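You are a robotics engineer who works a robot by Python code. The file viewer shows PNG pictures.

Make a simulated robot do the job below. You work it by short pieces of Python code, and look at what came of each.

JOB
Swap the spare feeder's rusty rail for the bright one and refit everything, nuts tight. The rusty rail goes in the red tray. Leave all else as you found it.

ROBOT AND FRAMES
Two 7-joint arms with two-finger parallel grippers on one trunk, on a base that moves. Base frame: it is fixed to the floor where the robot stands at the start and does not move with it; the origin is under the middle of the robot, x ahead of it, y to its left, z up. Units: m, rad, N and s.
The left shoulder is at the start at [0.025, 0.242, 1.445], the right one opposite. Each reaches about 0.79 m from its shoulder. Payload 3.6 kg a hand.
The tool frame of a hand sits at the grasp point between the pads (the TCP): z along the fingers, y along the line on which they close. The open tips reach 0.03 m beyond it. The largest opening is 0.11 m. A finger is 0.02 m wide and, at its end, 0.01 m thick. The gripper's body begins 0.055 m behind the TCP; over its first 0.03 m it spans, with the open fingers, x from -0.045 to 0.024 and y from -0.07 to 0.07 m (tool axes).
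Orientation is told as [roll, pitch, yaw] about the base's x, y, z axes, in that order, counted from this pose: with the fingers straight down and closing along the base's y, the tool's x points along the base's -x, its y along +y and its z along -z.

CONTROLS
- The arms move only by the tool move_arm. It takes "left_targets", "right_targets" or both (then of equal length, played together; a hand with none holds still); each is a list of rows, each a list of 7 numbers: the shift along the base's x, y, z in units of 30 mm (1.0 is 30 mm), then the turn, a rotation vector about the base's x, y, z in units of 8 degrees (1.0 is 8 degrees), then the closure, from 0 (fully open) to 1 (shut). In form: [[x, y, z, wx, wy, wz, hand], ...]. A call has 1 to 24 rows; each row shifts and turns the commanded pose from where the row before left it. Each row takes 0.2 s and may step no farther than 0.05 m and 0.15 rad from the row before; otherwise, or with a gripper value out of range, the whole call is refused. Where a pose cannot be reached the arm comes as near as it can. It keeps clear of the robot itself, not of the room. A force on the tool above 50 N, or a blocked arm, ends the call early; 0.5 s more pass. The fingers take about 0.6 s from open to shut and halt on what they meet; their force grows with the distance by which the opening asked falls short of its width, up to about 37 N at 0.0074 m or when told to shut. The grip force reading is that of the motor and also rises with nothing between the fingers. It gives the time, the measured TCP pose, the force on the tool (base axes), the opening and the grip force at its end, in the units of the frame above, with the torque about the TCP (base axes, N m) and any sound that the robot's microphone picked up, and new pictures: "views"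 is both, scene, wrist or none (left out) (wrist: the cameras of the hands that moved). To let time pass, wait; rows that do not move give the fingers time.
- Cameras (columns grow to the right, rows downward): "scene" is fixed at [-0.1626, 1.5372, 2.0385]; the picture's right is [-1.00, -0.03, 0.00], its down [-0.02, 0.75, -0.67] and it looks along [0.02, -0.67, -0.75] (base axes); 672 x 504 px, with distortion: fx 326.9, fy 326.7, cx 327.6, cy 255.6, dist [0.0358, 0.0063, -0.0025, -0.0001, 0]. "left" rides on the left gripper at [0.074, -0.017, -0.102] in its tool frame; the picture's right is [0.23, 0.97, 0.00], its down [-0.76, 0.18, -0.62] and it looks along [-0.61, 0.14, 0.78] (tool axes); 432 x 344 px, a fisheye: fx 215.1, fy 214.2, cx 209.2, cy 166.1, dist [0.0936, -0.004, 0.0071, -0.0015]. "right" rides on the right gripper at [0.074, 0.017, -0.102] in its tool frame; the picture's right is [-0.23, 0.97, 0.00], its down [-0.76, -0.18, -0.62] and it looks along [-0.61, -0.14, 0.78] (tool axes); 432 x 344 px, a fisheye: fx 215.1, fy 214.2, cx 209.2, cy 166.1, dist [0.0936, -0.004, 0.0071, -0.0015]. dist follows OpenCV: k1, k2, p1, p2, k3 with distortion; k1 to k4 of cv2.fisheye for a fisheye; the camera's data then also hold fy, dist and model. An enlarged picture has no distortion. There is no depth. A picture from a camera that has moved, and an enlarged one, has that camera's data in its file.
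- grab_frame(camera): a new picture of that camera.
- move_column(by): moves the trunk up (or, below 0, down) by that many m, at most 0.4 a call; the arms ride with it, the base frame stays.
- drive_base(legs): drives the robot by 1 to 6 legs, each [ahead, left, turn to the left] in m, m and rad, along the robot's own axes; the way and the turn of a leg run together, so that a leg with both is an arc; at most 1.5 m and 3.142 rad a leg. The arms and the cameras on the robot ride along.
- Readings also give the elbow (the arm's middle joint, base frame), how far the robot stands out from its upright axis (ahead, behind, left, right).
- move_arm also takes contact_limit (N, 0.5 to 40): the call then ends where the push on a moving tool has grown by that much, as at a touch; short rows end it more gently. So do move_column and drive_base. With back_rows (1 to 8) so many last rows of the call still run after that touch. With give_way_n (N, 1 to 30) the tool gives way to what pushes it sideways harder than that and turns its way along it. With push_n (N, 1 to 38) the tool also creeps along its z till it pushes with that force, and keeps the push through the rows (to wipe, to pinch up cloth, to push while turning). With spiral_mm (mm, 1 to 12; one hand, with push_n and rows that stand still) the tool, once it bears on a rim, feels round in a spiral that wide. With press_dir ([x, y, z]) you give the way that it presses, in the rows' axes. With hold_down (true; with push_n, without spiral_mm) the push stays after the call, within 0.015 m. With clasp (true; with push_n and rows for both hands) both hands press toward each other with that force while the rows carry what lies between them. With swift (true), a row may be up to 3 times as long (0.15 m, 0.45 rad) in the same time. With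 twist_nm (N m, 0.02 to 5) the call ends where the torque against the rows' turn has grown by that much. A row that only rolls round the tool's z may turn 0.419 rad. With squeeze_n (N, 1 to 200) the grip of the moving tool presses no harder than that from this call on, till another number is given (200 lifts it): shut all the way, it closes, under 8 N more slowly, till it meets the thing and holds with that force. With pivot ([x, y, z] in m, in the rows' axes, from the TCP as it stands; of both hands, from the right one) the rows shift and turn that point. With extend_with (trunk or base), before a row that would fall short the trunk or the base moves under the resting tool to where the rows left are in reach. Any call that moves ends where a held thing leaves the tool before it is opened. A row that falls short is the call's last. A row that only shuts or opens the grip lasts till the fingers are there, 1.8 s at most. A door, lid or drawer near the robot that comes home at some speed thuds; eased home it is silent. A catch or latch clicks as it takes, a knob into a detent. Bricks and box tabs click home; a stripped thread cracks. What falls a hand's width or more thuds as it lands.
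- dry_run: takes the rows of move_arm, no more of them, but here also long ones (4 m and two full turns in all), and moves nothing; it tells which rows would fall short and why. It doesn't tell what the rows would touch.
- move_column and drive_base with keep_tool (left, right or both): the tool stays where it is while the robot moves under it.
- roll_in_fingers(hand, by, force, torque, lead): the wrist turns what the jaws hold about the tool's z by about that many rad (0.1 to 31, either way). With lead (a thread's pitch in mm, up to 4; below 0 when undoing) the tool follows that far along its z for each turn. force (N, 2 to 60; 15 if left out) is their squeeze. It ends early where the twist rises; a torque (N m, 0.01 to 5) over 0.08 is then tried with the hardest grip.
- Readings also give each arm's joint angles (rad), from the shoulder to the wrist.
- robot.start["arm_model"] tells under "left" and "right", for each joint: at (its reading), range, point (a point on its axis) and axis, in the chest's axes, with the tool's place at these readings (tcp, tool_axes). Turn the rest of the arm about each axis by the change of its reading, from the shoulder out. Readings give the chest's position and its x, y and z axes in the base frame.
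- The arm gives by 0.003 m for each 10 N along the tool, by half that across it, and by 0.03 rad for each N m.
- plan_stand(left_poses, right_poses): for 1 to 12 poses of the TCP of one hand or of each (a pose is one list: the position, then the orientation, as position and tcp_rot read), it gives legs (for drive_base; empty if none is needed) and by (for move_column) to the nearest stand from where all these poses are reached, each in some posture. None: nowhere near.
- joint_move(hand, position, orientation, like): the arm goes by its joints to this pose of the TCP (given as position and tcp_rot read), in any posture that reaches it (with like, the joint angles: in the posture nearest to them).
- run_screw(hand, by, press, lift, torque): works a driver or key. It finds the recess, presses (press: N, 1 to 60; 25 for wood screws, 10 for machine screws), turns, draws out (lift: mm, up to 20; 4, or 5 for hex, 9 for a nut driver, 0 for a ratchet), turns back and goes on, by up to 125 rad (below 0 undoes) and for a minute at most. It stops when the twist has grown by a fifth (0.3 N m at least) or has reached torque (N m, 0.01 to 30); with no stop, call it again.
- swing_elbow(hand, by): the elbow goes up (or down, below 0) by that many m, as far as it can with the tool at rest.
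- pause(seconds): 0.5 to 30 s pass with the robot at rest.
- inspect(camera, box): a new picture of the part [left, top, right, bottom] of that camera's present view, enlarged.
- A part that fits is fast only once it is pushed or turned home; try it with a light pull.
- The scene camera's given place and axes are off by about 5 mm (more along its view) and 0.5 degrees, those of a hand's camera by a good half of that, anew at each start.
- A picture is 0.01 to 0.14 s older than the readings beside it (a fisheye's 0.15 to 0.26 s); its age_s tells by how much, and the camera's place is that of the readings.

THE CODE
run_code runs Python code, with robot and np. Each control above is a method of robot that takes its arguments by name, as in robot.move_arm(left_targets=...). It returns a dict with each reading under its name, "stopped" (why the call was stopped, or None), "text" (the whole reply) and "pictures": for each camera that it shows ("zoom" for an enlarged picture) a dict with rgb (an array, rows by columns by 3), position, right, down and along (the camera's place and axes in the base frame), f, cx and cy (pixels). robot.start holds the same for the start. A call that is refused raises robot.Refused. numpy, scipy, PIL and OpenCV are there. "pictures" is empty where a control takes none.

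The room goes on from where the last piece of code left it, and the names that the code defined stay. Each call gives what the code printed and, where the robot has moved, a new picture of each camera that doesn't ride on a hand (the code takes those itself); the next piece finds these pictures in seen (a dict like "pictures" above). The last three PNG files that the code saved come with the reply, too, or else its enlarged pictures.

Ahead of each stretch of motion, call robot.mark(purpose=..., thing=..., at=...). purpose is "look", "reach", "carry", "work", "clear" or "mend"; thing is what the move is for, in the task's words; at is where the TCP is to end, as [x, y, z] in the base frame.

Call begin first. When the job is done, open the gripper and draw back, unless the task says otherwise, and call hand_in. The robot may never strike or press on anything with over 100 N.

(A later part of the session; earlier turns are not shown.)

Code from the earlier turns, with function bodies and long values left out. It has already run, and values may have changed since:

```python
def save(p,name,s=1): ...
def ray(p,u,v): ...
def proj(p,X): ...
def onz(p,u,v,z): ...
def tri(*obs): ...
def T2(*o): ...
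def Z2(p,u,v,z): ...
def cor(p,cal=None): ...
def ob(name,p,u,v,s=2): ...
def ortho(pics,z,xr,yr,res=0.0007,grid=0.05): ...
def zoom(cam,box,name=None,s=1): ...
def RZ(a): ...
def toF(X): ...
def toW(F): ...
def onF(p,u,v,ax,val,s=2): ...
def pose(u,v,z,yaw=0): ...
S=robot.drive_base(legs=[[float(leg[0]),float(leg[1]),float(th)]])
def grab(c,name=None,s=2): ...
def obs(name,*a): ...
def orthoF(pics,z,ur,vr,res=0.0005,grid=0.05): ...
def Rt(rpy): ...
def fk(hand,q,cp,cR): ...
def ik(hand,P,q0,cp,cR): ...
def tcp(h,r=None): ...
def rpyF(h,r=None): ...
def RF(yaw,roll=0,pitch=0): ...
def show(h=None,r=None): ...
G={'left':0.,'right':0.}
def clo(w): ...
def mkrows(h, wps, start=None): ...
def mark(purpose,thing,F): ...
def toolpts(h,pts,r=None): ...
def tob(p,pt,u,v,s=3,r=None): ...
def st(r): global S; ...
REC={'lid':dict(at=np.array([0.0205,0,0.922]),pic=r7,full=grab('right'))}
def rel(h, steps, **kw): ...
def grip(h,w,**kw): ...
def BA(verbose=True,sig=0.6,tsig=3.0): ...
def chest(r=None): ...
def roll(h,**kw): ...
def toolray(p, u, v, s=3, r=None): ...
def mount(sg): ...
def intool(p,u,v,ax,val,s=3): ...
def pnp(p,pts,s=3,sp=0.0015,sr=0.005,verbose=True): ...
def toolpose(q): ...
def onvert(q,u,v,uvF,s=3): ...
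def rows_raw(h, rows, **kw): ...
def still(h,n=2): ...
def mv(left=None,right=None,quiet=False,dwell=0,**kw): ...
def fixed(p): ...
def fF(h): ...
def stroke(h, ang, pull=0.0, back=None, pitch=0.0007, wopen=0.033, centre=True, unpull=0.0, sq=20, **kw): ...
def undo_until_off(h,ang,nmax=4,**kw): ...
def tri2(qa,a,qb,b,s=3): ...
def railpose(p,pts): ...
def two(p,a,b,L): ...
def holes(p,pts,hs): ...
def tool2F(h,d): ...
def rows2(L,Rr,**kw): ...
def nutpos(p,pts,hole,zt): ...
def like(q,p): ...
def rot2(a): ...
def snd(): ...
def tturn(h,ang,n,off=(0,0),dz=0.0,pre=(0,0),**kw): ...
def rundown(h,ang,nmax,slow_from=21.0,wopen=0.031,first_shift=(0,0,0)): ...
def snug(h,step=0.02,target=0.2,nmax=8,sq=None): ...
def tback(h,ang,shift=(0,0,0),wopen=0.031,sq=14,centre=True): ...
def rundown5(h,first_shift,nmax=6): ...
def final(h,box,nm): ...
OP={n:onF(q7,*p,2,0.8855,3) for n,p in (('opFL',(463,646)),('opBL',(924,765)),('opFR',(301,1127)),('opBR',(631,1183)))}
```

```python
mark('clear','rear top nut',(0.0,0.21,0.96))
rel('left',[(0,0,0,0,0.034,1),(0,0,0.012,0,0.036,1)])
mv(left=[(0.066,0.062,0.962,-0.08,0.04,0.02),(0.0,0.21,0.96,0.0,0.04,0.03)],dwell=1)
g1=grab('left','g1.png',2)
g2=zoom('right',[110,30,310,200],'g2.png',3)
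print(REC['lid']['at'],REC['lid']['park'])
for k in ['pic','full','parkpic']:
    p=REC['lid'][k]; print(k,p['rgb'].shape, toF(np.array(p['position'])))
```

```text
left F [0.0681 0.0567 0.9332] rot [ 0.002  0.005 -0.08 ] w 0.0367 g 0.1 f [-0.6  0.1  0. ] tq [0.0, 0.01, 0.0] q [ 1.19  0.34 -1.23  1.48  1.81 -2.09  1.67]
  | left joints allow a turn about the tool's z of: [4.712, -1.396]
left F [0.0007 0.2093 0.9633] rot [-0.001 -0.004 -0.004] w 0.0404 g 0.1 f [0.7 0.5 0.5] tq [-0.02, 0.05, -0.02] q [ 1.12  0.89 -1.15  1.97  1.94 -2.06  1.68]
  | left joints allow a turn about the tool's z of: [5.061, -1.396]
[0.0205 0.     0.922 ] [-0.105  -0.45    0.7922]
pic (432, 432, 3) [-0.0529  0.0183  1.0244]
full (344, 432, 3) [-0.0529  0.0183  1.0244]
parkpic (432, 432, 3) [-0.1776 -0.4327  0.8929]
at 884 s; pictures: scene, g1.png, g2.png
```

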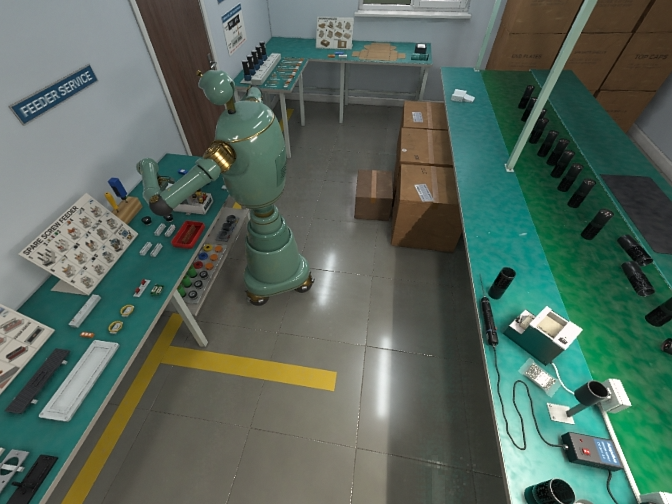

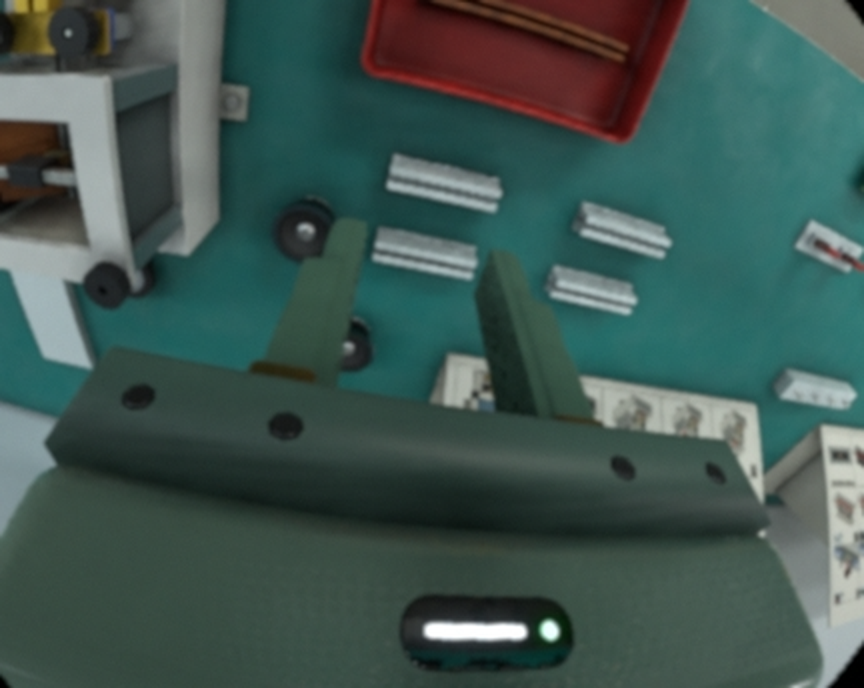

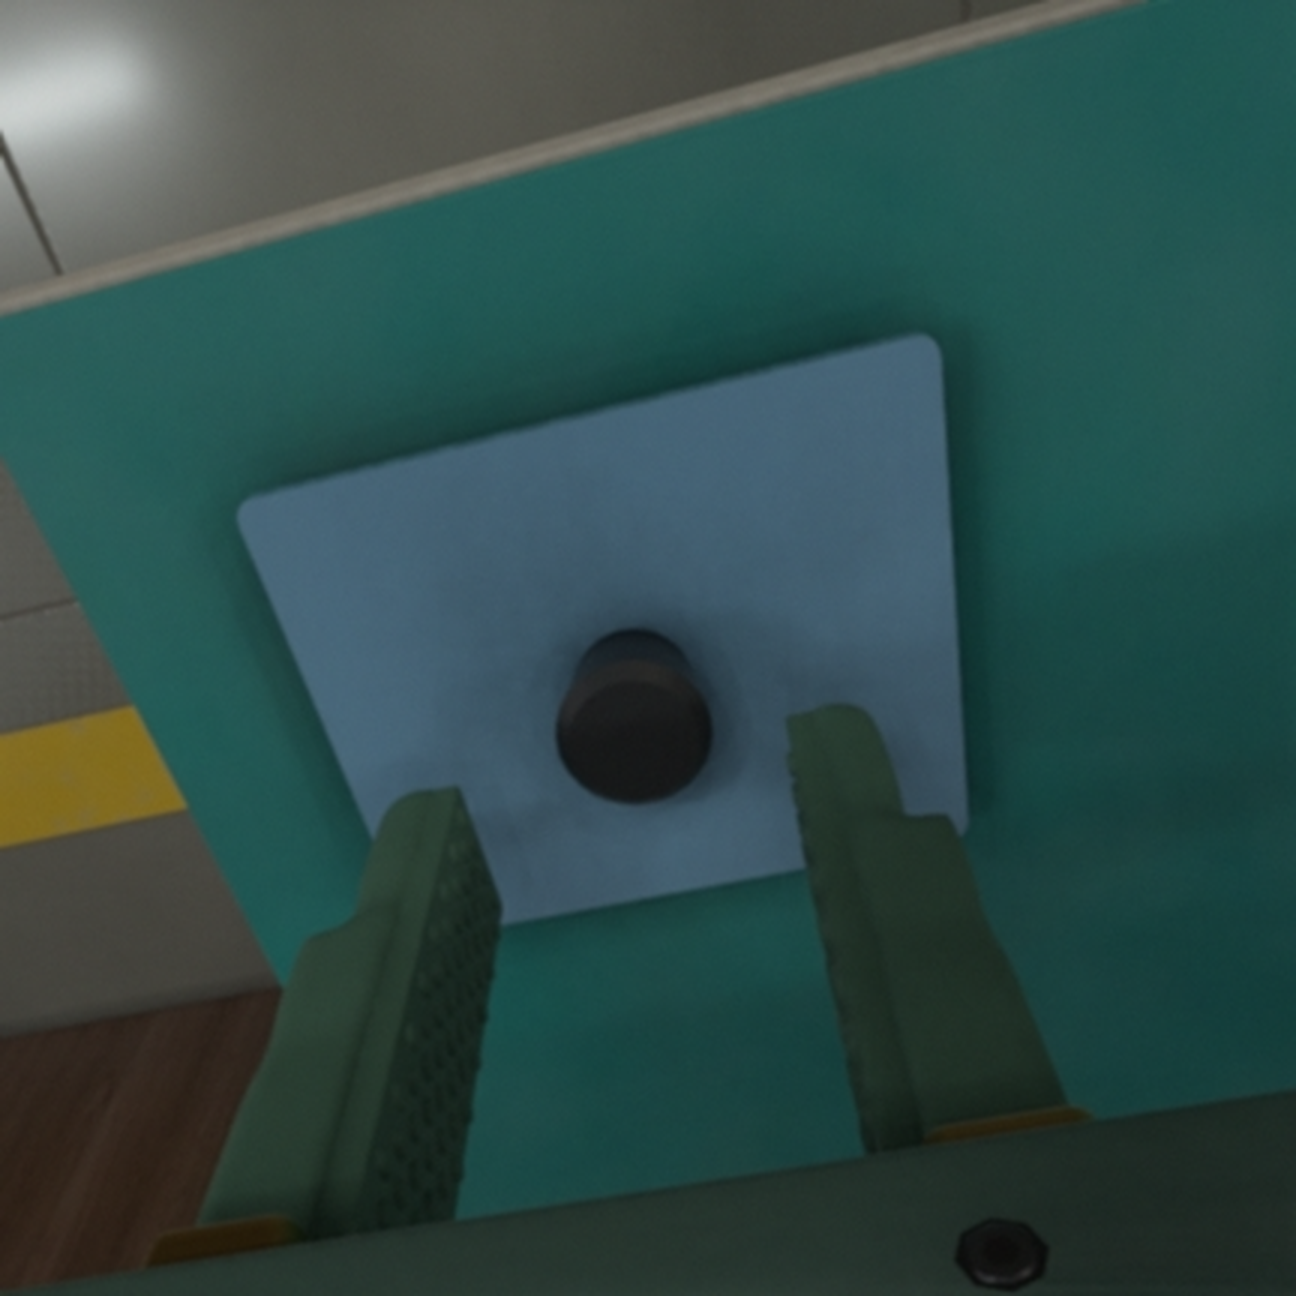

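```python
print('knob',onF(g2,635,742,2,0.775,3), intool(g2,635,742,2,0.8208-0.775))
zt=0.757
A1=onF(g2,300,484,2,zt,3);A2=onF(g2,880,343,2,zt,3)
B1=onF(g2,946,400,2,zt,3);B2=onF(g2,967,790,2,zt,3)
C1=onF(g2,255,560,2,zt,3);C2=onF(g2,365,820,2,zt,3)
D1=onF(g2,520,921,2,zt,3);D2=onF(g2,795,870,2,zt,3)
for n,(p,q) in dict(front=(A1,A2),left=(B1,B2),right=(C1,C2),back=(D1,D2)).items(): print(n,p,q,np.arctan2(*(q-p)[1::-1]))
save(REC['lid']['pic'],'h1.png',2); save(REC['lid']['parkpic'],'h2.png',2); save(REC['lid']['full'],'h3.png',2)
```

```text
knob [-0.1042 -0.4508  0.775 ] [0.0031 0.0009 0.0458]
front [-0.1424 -0.4884  0.757 ] [-0.1421 -0.4105  0.757 ] 1.5667467414451184
left [-0.1337 -0.4028  0.757 ] [-0.0754 -0.4031  0.757 ] -0.00620775458849921
right [-0.1343 -0.4986  0.757 ] [-0.0915 -0.4988  0.757 ] -0.004739651479307127
back [-0.0666 -0.4799  0.757 ] [-0.0665 -0.4321  0.757 ] 1.5672146656162513
at 884 s; pictures: h1.png, h2.png, h3.png
```

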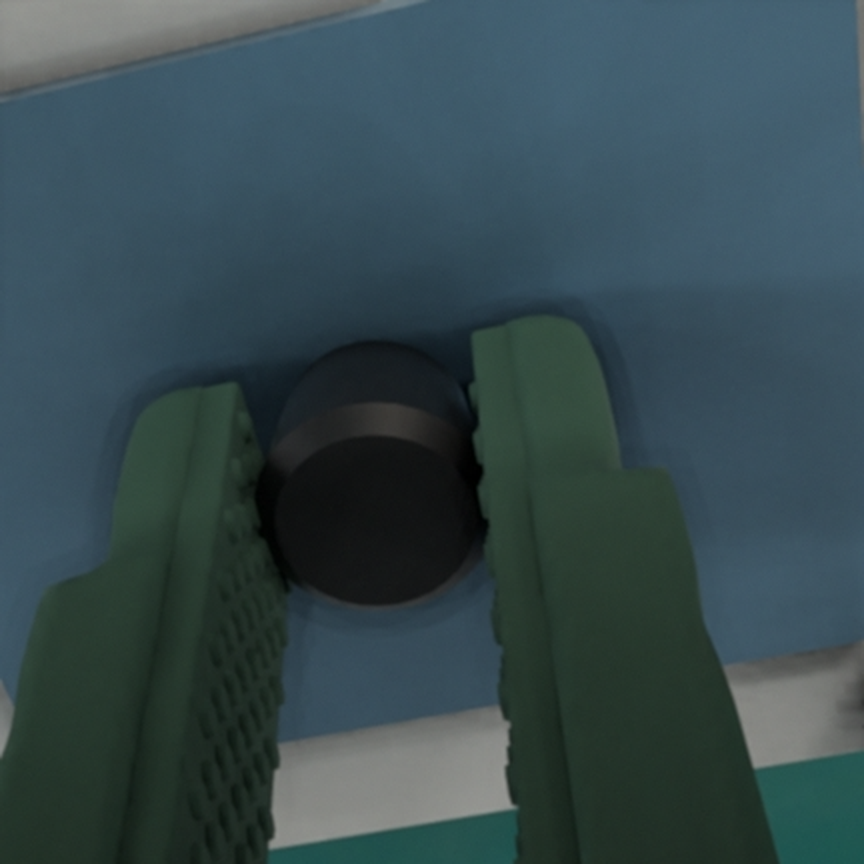

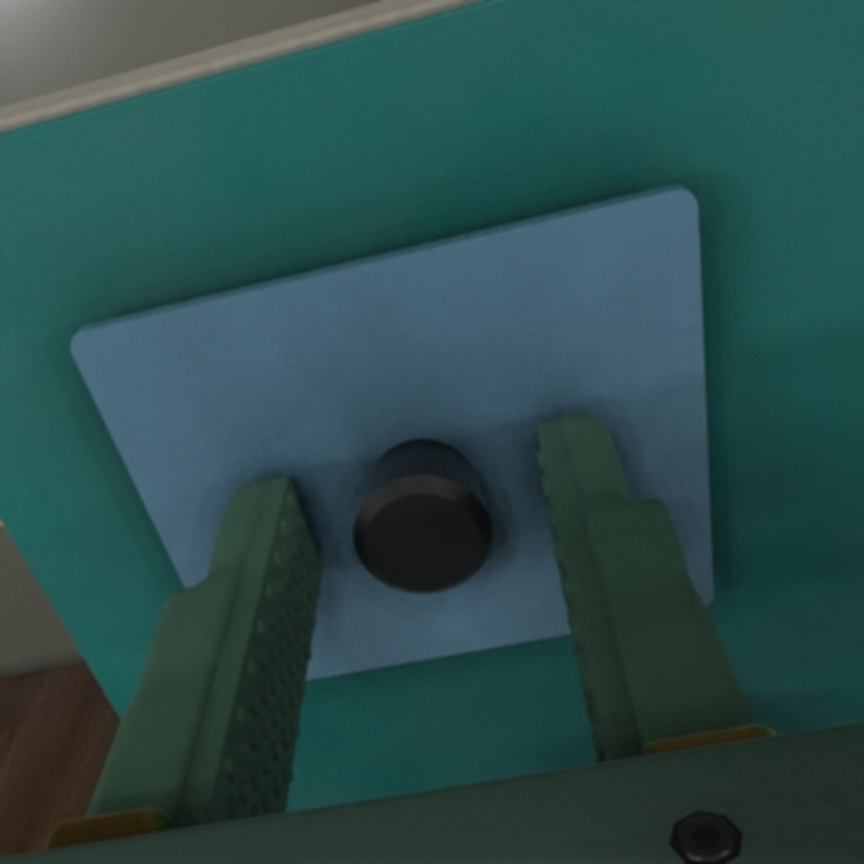

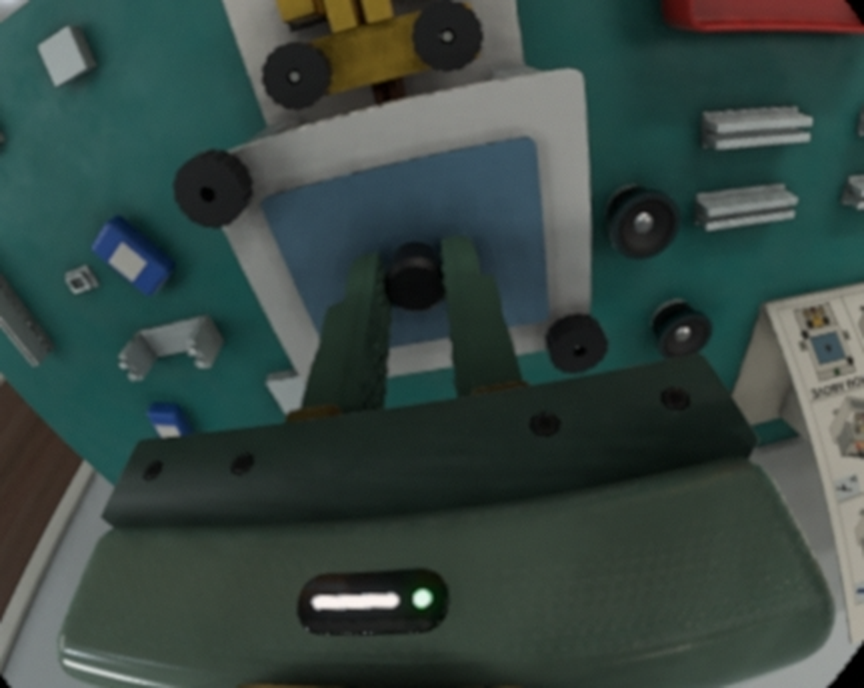

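```python
mark('reach','lid',(-0.1043,-0.4512,0.7925))
t=tcp('right')[0]
rel('right',[(-0.1043-t[0],-0.4512-t[1],-0.012,-0.005,0.036,1),(0,0,0.7925-t[2]+0.012,0,0.034,2),(0,0,0,0,None,1)])
if not S['stopped']:
    grip('right',0.0,squeeze_n=20)
    g3=zoom('right',[110,30,310,200],'g3.png',3)
```

```text
right F [-0.1065 -0.4494  0.7917] rot [ 0.    -0.002 -0.004] w 0.0339 g 0.0 f [-0.2 -0.3  0.6] tq [0.02, 0.02, 0.0] q [ 1.4   1.28 -2.15  1.83 -2.2   0.93 -2.65]
  | right joints allow a turn about the tool's z of: [5.76, -0.349]
right F [-0.1063 -0.4497  0.7921] rot [ 0.     0.    -0.004] w 0.0205 g 18.7 f [-0.7  0.7  2. ] tq [0.01, -0.03, -0.03] q [ 1.4   1.28 -2.15  1.83 -2.2   0.93 -2.65]
  | right joints allow a turn about the tool's z of: [5.76, -0.349]
at 886 s; pictures: scene, g3.png
```

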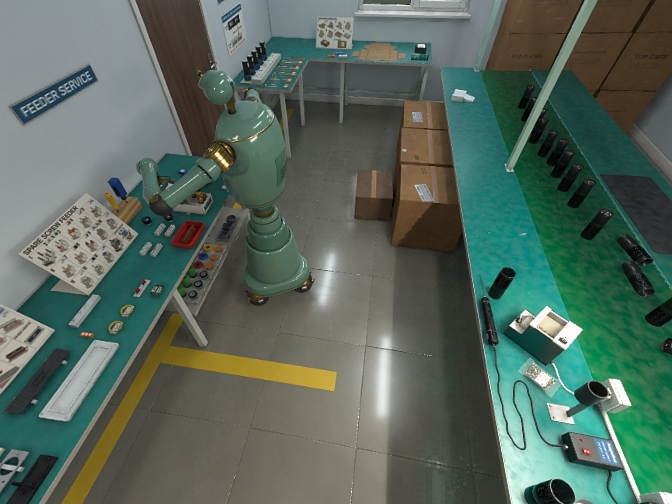

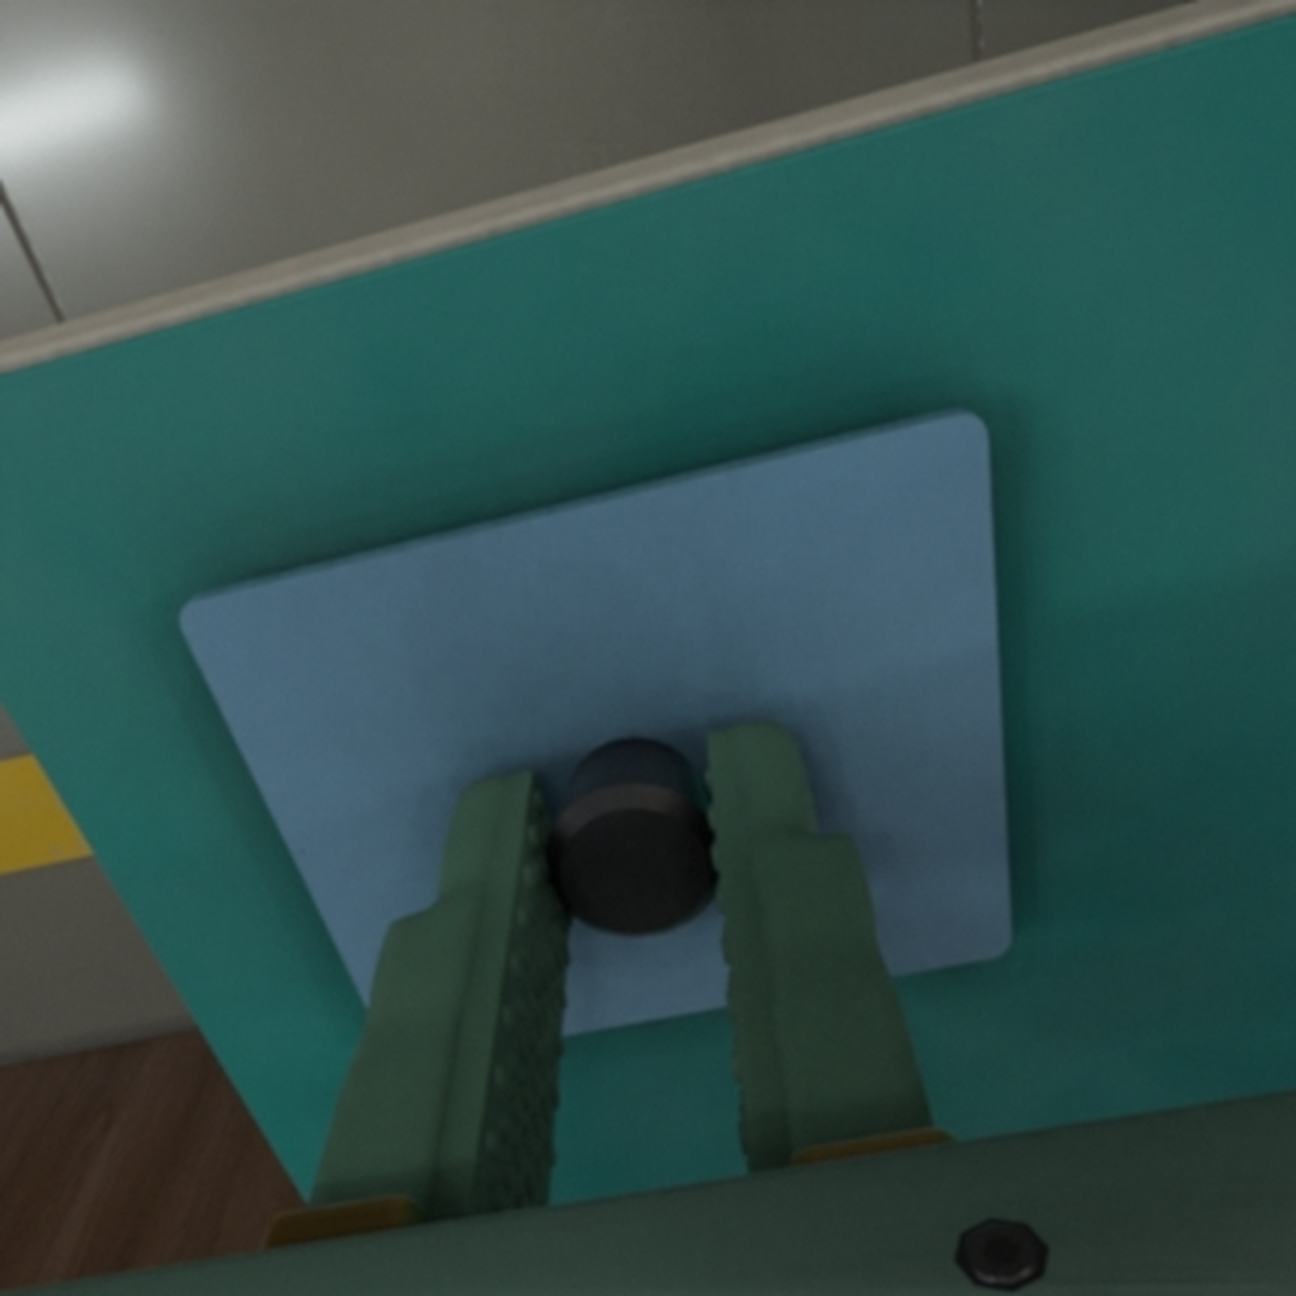

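```python
mark('carry','lid',(0.0177,-0.001,0.922))
mv(right=[(-0.105,-0.448,0.83,-0.004,None,0.015),(-0.08,-0.36,0.92,0,None,0.035),(-0.02,-0.17,0.97,0,None,0.04),(0.012,-0.03,0.968,0,None,0.03),(0.0177,-0.001,0.952,0,None,0.012)],dwell=2)
g4=zoom('right',[90,10,320,220],'g4.png',3)
g5=zoom('left',[0,20,130,180],'g5.png',3)
g6=grab('right','g6.png',2)
```

```text
right F [ 0.018  -0.0019  0.952 ] rot [ 0.    -0.003  0.004] w 0.0205 g 18.5 f [0.2 0.7 0.1] tq [-0.01, 0.01, 0.03] q [ 1.62  0.09 -1.8   1.46 -2.08  1.58 -2.23]
  | right joints allow a turn about the tool's z of: [5.585, -0.873]
at 891 s; pictures: scene, g4.png, g5.png, g6.png
```

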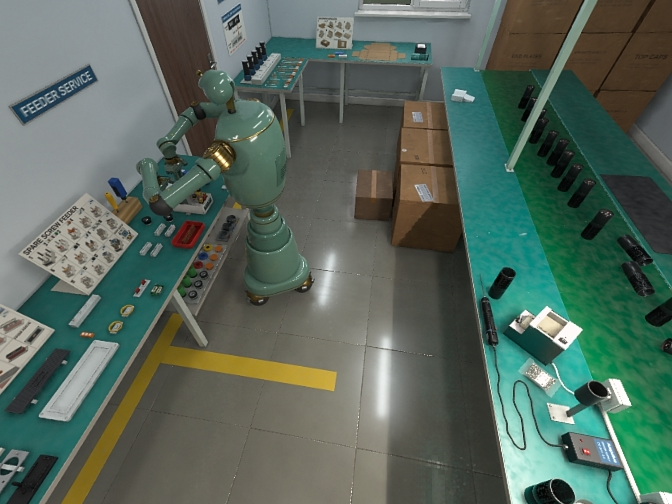

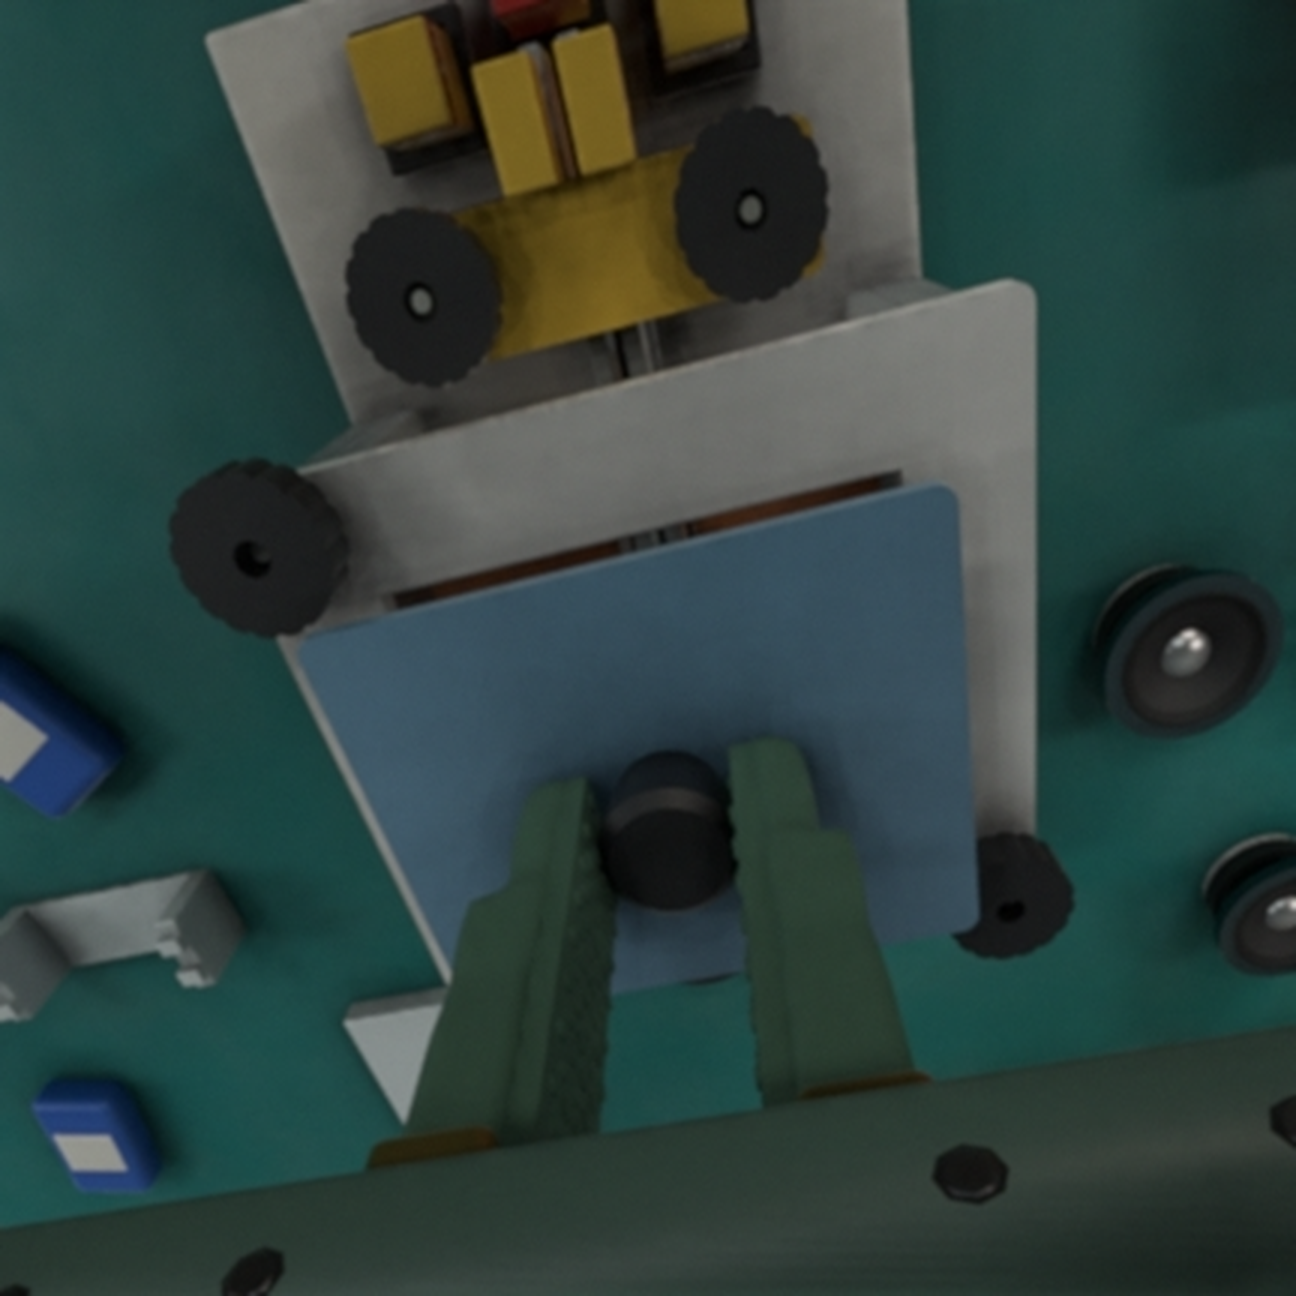

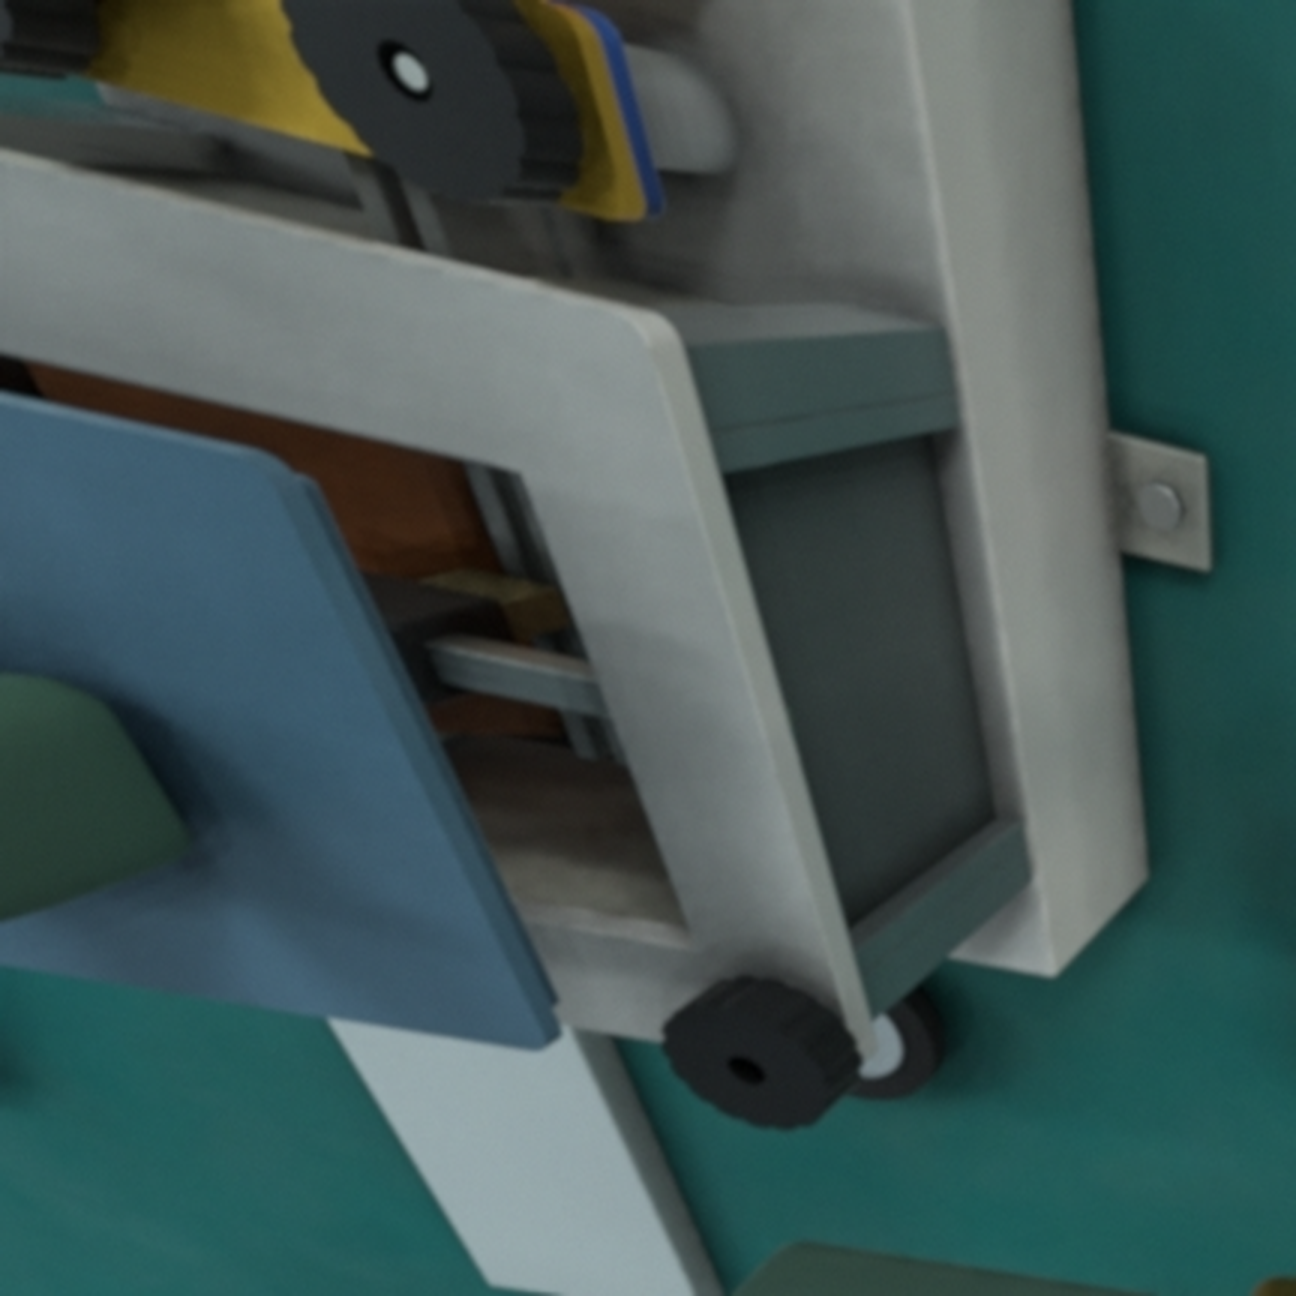

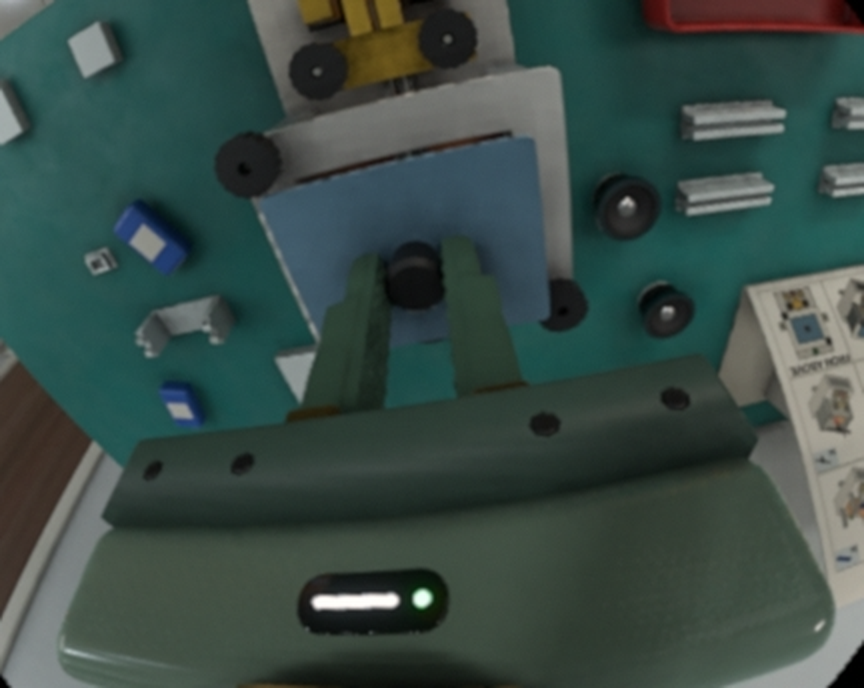

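```python
q=pnp(g4,[('sR',421,301),('sL',750,209),('nF',252,559),('nB',1011,910),(tuple(OP[0]) if not isinstance(OP,dict) else tuple(list(OP.values())[0]),901,470),(tuple(OP[2]) if not isinstance(OP,dict) else tuple(list(OP.values())[2]),395,594)])
print(OP); print(toolpose(q))
for nm,P in [('raw',g4),('pnp',q)]:
    zl=P is g4 and 0.917 or None
    zl=0.917 if nm=='raw' else float(toolpose(q)[0][2])-0.035 if hasattr(toolpose(q)[0],'__len__') else 0.917
    print(nm,'open',onF(P,901,470,2,0.8855,3),onF(P,395,594,2,0.8855,3),'nF',onF(P,252,559,2,0.8995,3),'nB',onF(P,1011,910,2,0.8995,3))
    print('  knob',onF(P,671,860,2,zl+0.018,3),'left',onF(P,961,540,2,zl,3),onF(P,978,890,2,zl,3),'right',onF(P,312,680,2,zl,3),onF(P,445,960,2,zl,3),'back',onF(P,640,986,2,zl,3),onF(P,920,939,2,zl,3),'front',onF(P,360,627,2,zl,3),onF(P,900,494,2,zl,3))
zz=zoom('right',[135,70,275,130],'g7.png',3)
save(REC['lid']['pic'],'h1.png',3)
```

```text
pnp res [1.1 0.8 1.8 1.2 1.3 3.8] d [-1.1  0.   2.5 -0.3  0.1 -0.3]
{'opFL': array([-0.015 ,  0.0434,  0.8855]), 'opBL': array([0.0547, 0.0436, 0.8855]), 'opFR': array([-0.0152, -0.0455,  0.8855]), 'opBR': array([ 0.0541, -0.0452,  0.8855])}
(array([ 0.0181, -0.0022,  0.9525]), array([ 0.0009, -0.0041,  0.0041]))
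raw open [-0.0154  0.0439  0.8855] [-0.0148 -0.0433  0.8855] nF [-0.0283 -0.0581  0.8995] nB [0.0667 0.057  0.8995]
  knob [ 0.0179 -0.0015  0.935 ] left [-0.0127  0.0462  0.917 ] [0.047  0.0468 0.917 ] right [-0.0137 -0.0495  0.917 ] [ 0.0414 -0.0497  0.917 ] back [ 0.0554 -0.0161  0.917 ] [0.0557 0.0362 0.917 ] front [-0.0196 -0.0391  0.917 ] [-0.0204  0.0385  0.917 ]
pnp open [-0.0152  0.0439  0.8855] [-0.0148 -0.0435  0.8855] nF [-0.0284 -0.0583  0.8995] nB [0.0672 0.0568 0.8995]
  knob [ 0.0177 -0.0017  0.9355] left [-0.0127  0.046   0.9175] [0.0471 0.0466 0.9175] right [-0.0139 -0.0495  0.9175] [ 0.0412 -0.0498  0.9175] back [ 0.0553 -0.0163  0.9175] [0.0557 0.036  0.9175] front [-0.0198 -0.0392  0.9175] [-0.0204  0.0383  0.9175]
at 891 s; pictures: g7.png, h1.png
```

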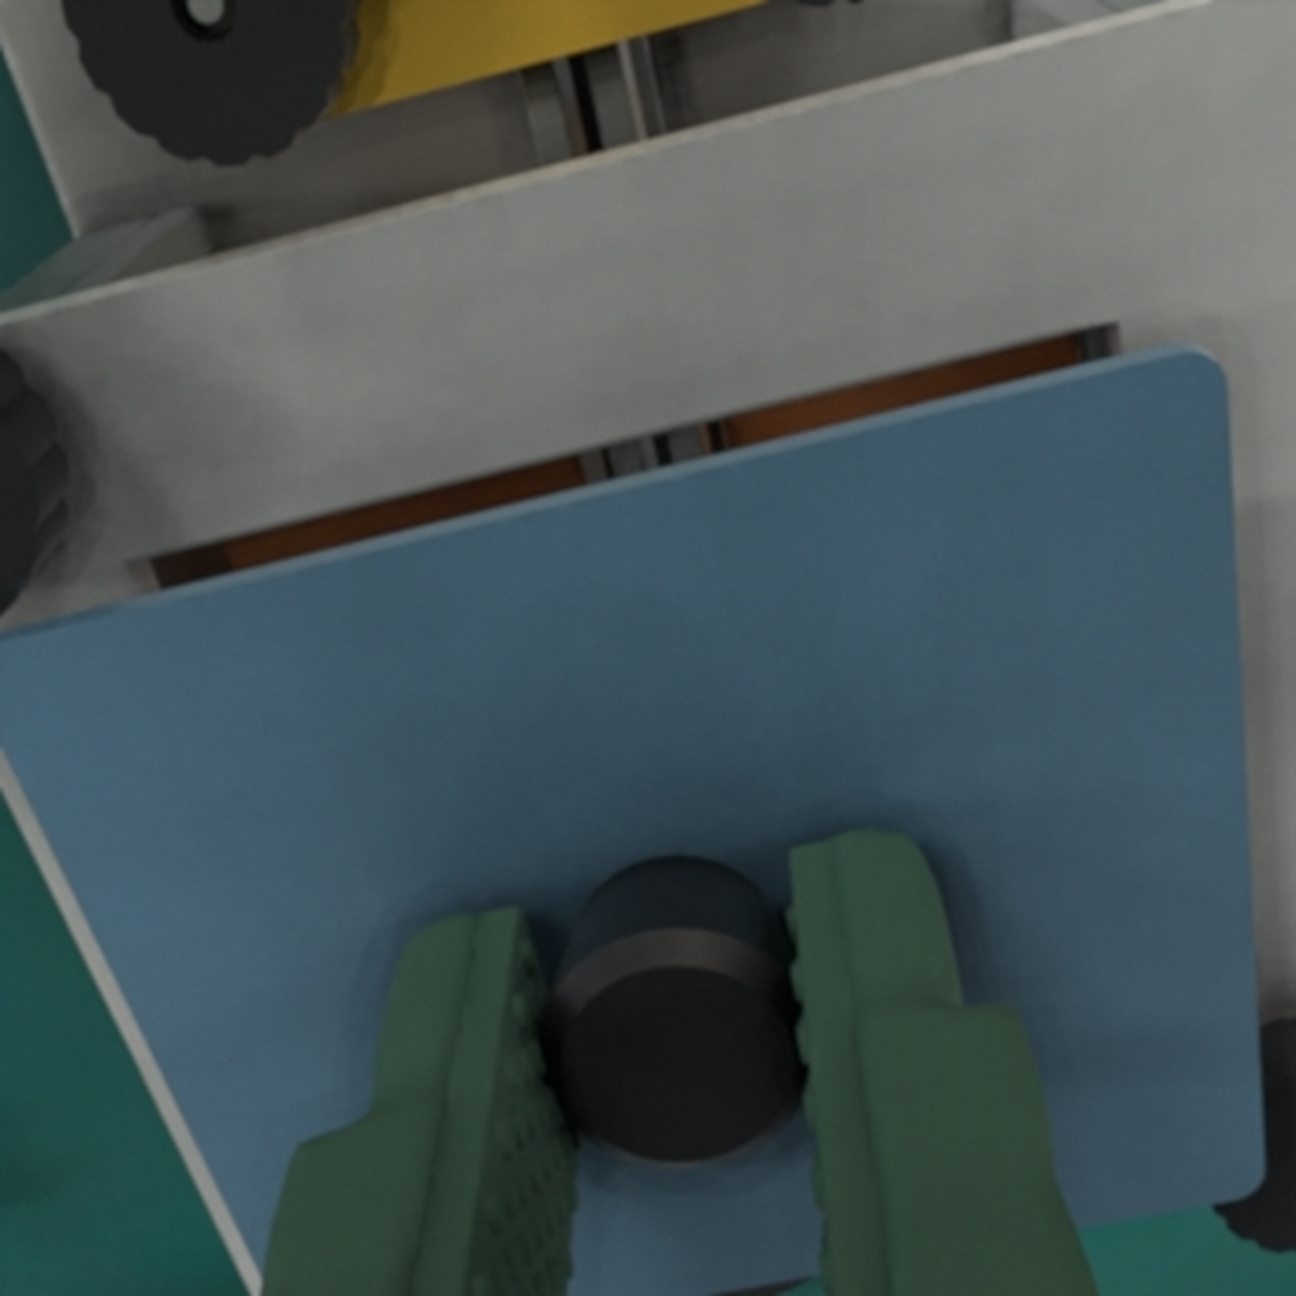

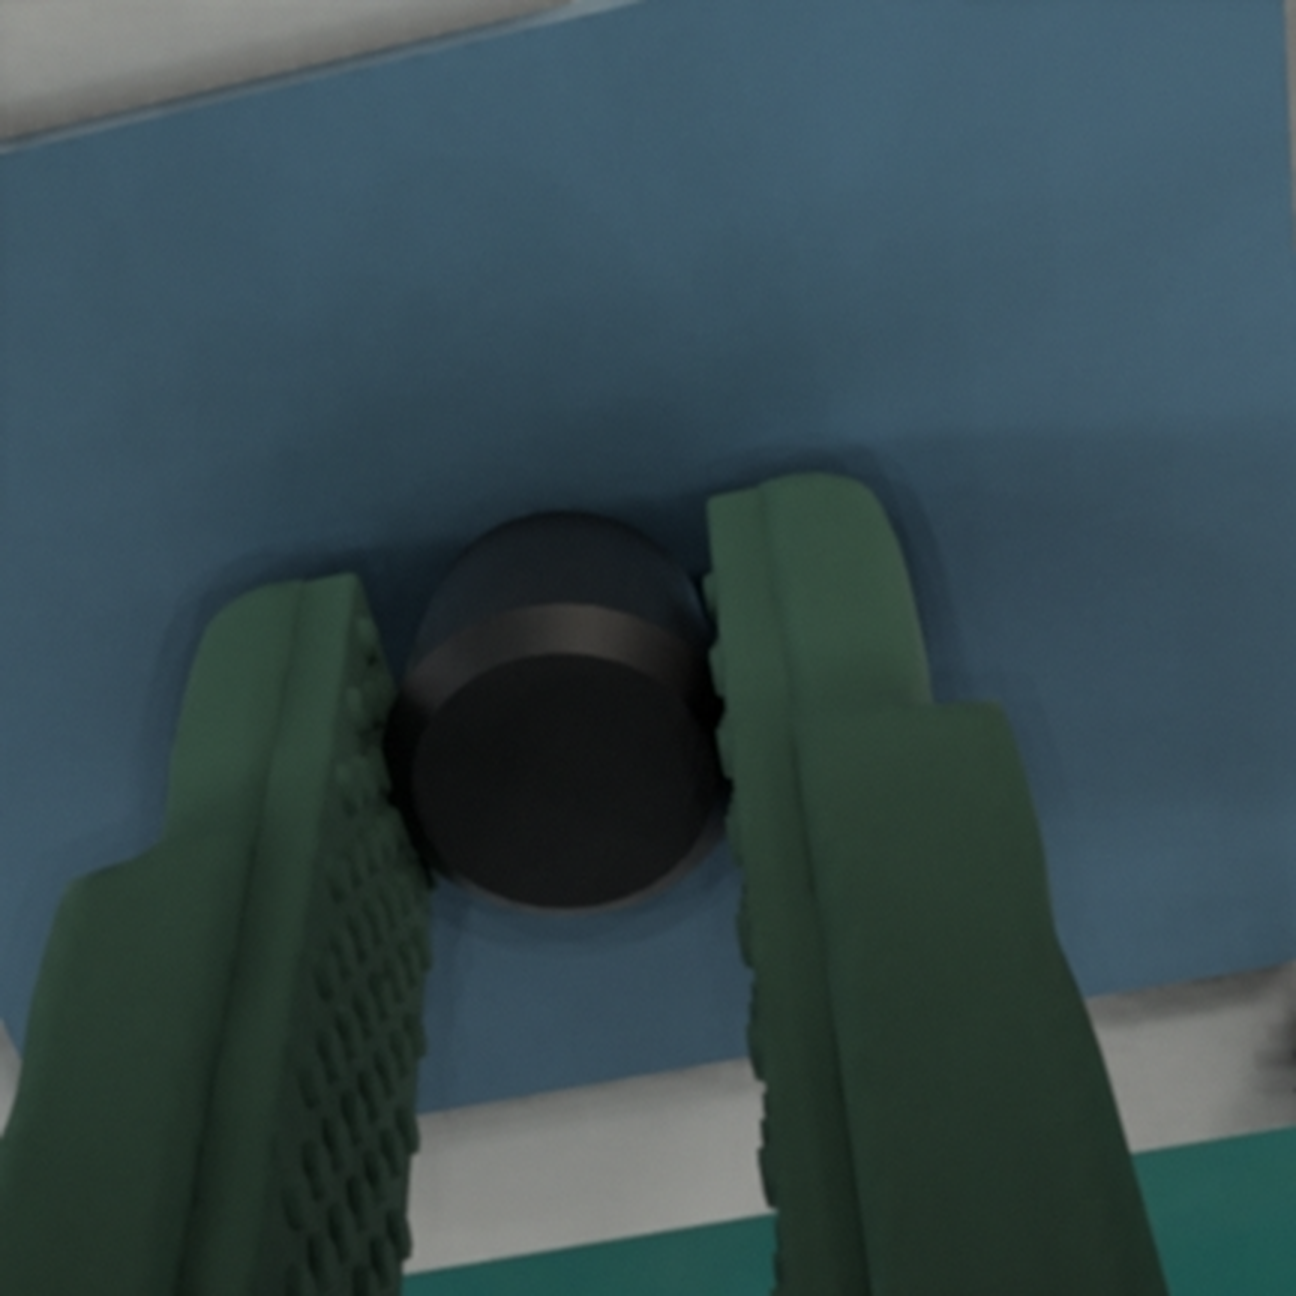

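```python
rel('right',[(0.002,0.0011,-0.006,-0.002,None,1),(0,0,-0.015,0,None,3),(0,0,0,0,None,2)],contact_limit=3)
g8=zoom('right',[90,10,320,220],'g8.png',3)
g9=zoom('left',[0,40,110,170],'g9.png',3)
```

```text
right F [0.0215 0.0002 0.9304] rot [ 0.    -0.003  0.004] w 0.0205 g 17.8 f [-0.7  0.   0.2] tq [-0.02, -0.01, 0.01] q [ 1.58  0.07 -1.83  1.42 -2.09  1.54 -2.23]
  | right joints allow a turn about the tool's z of: [5.585, -0.873]
at 893 s; pictures: scene, g8.png, g9.png
```

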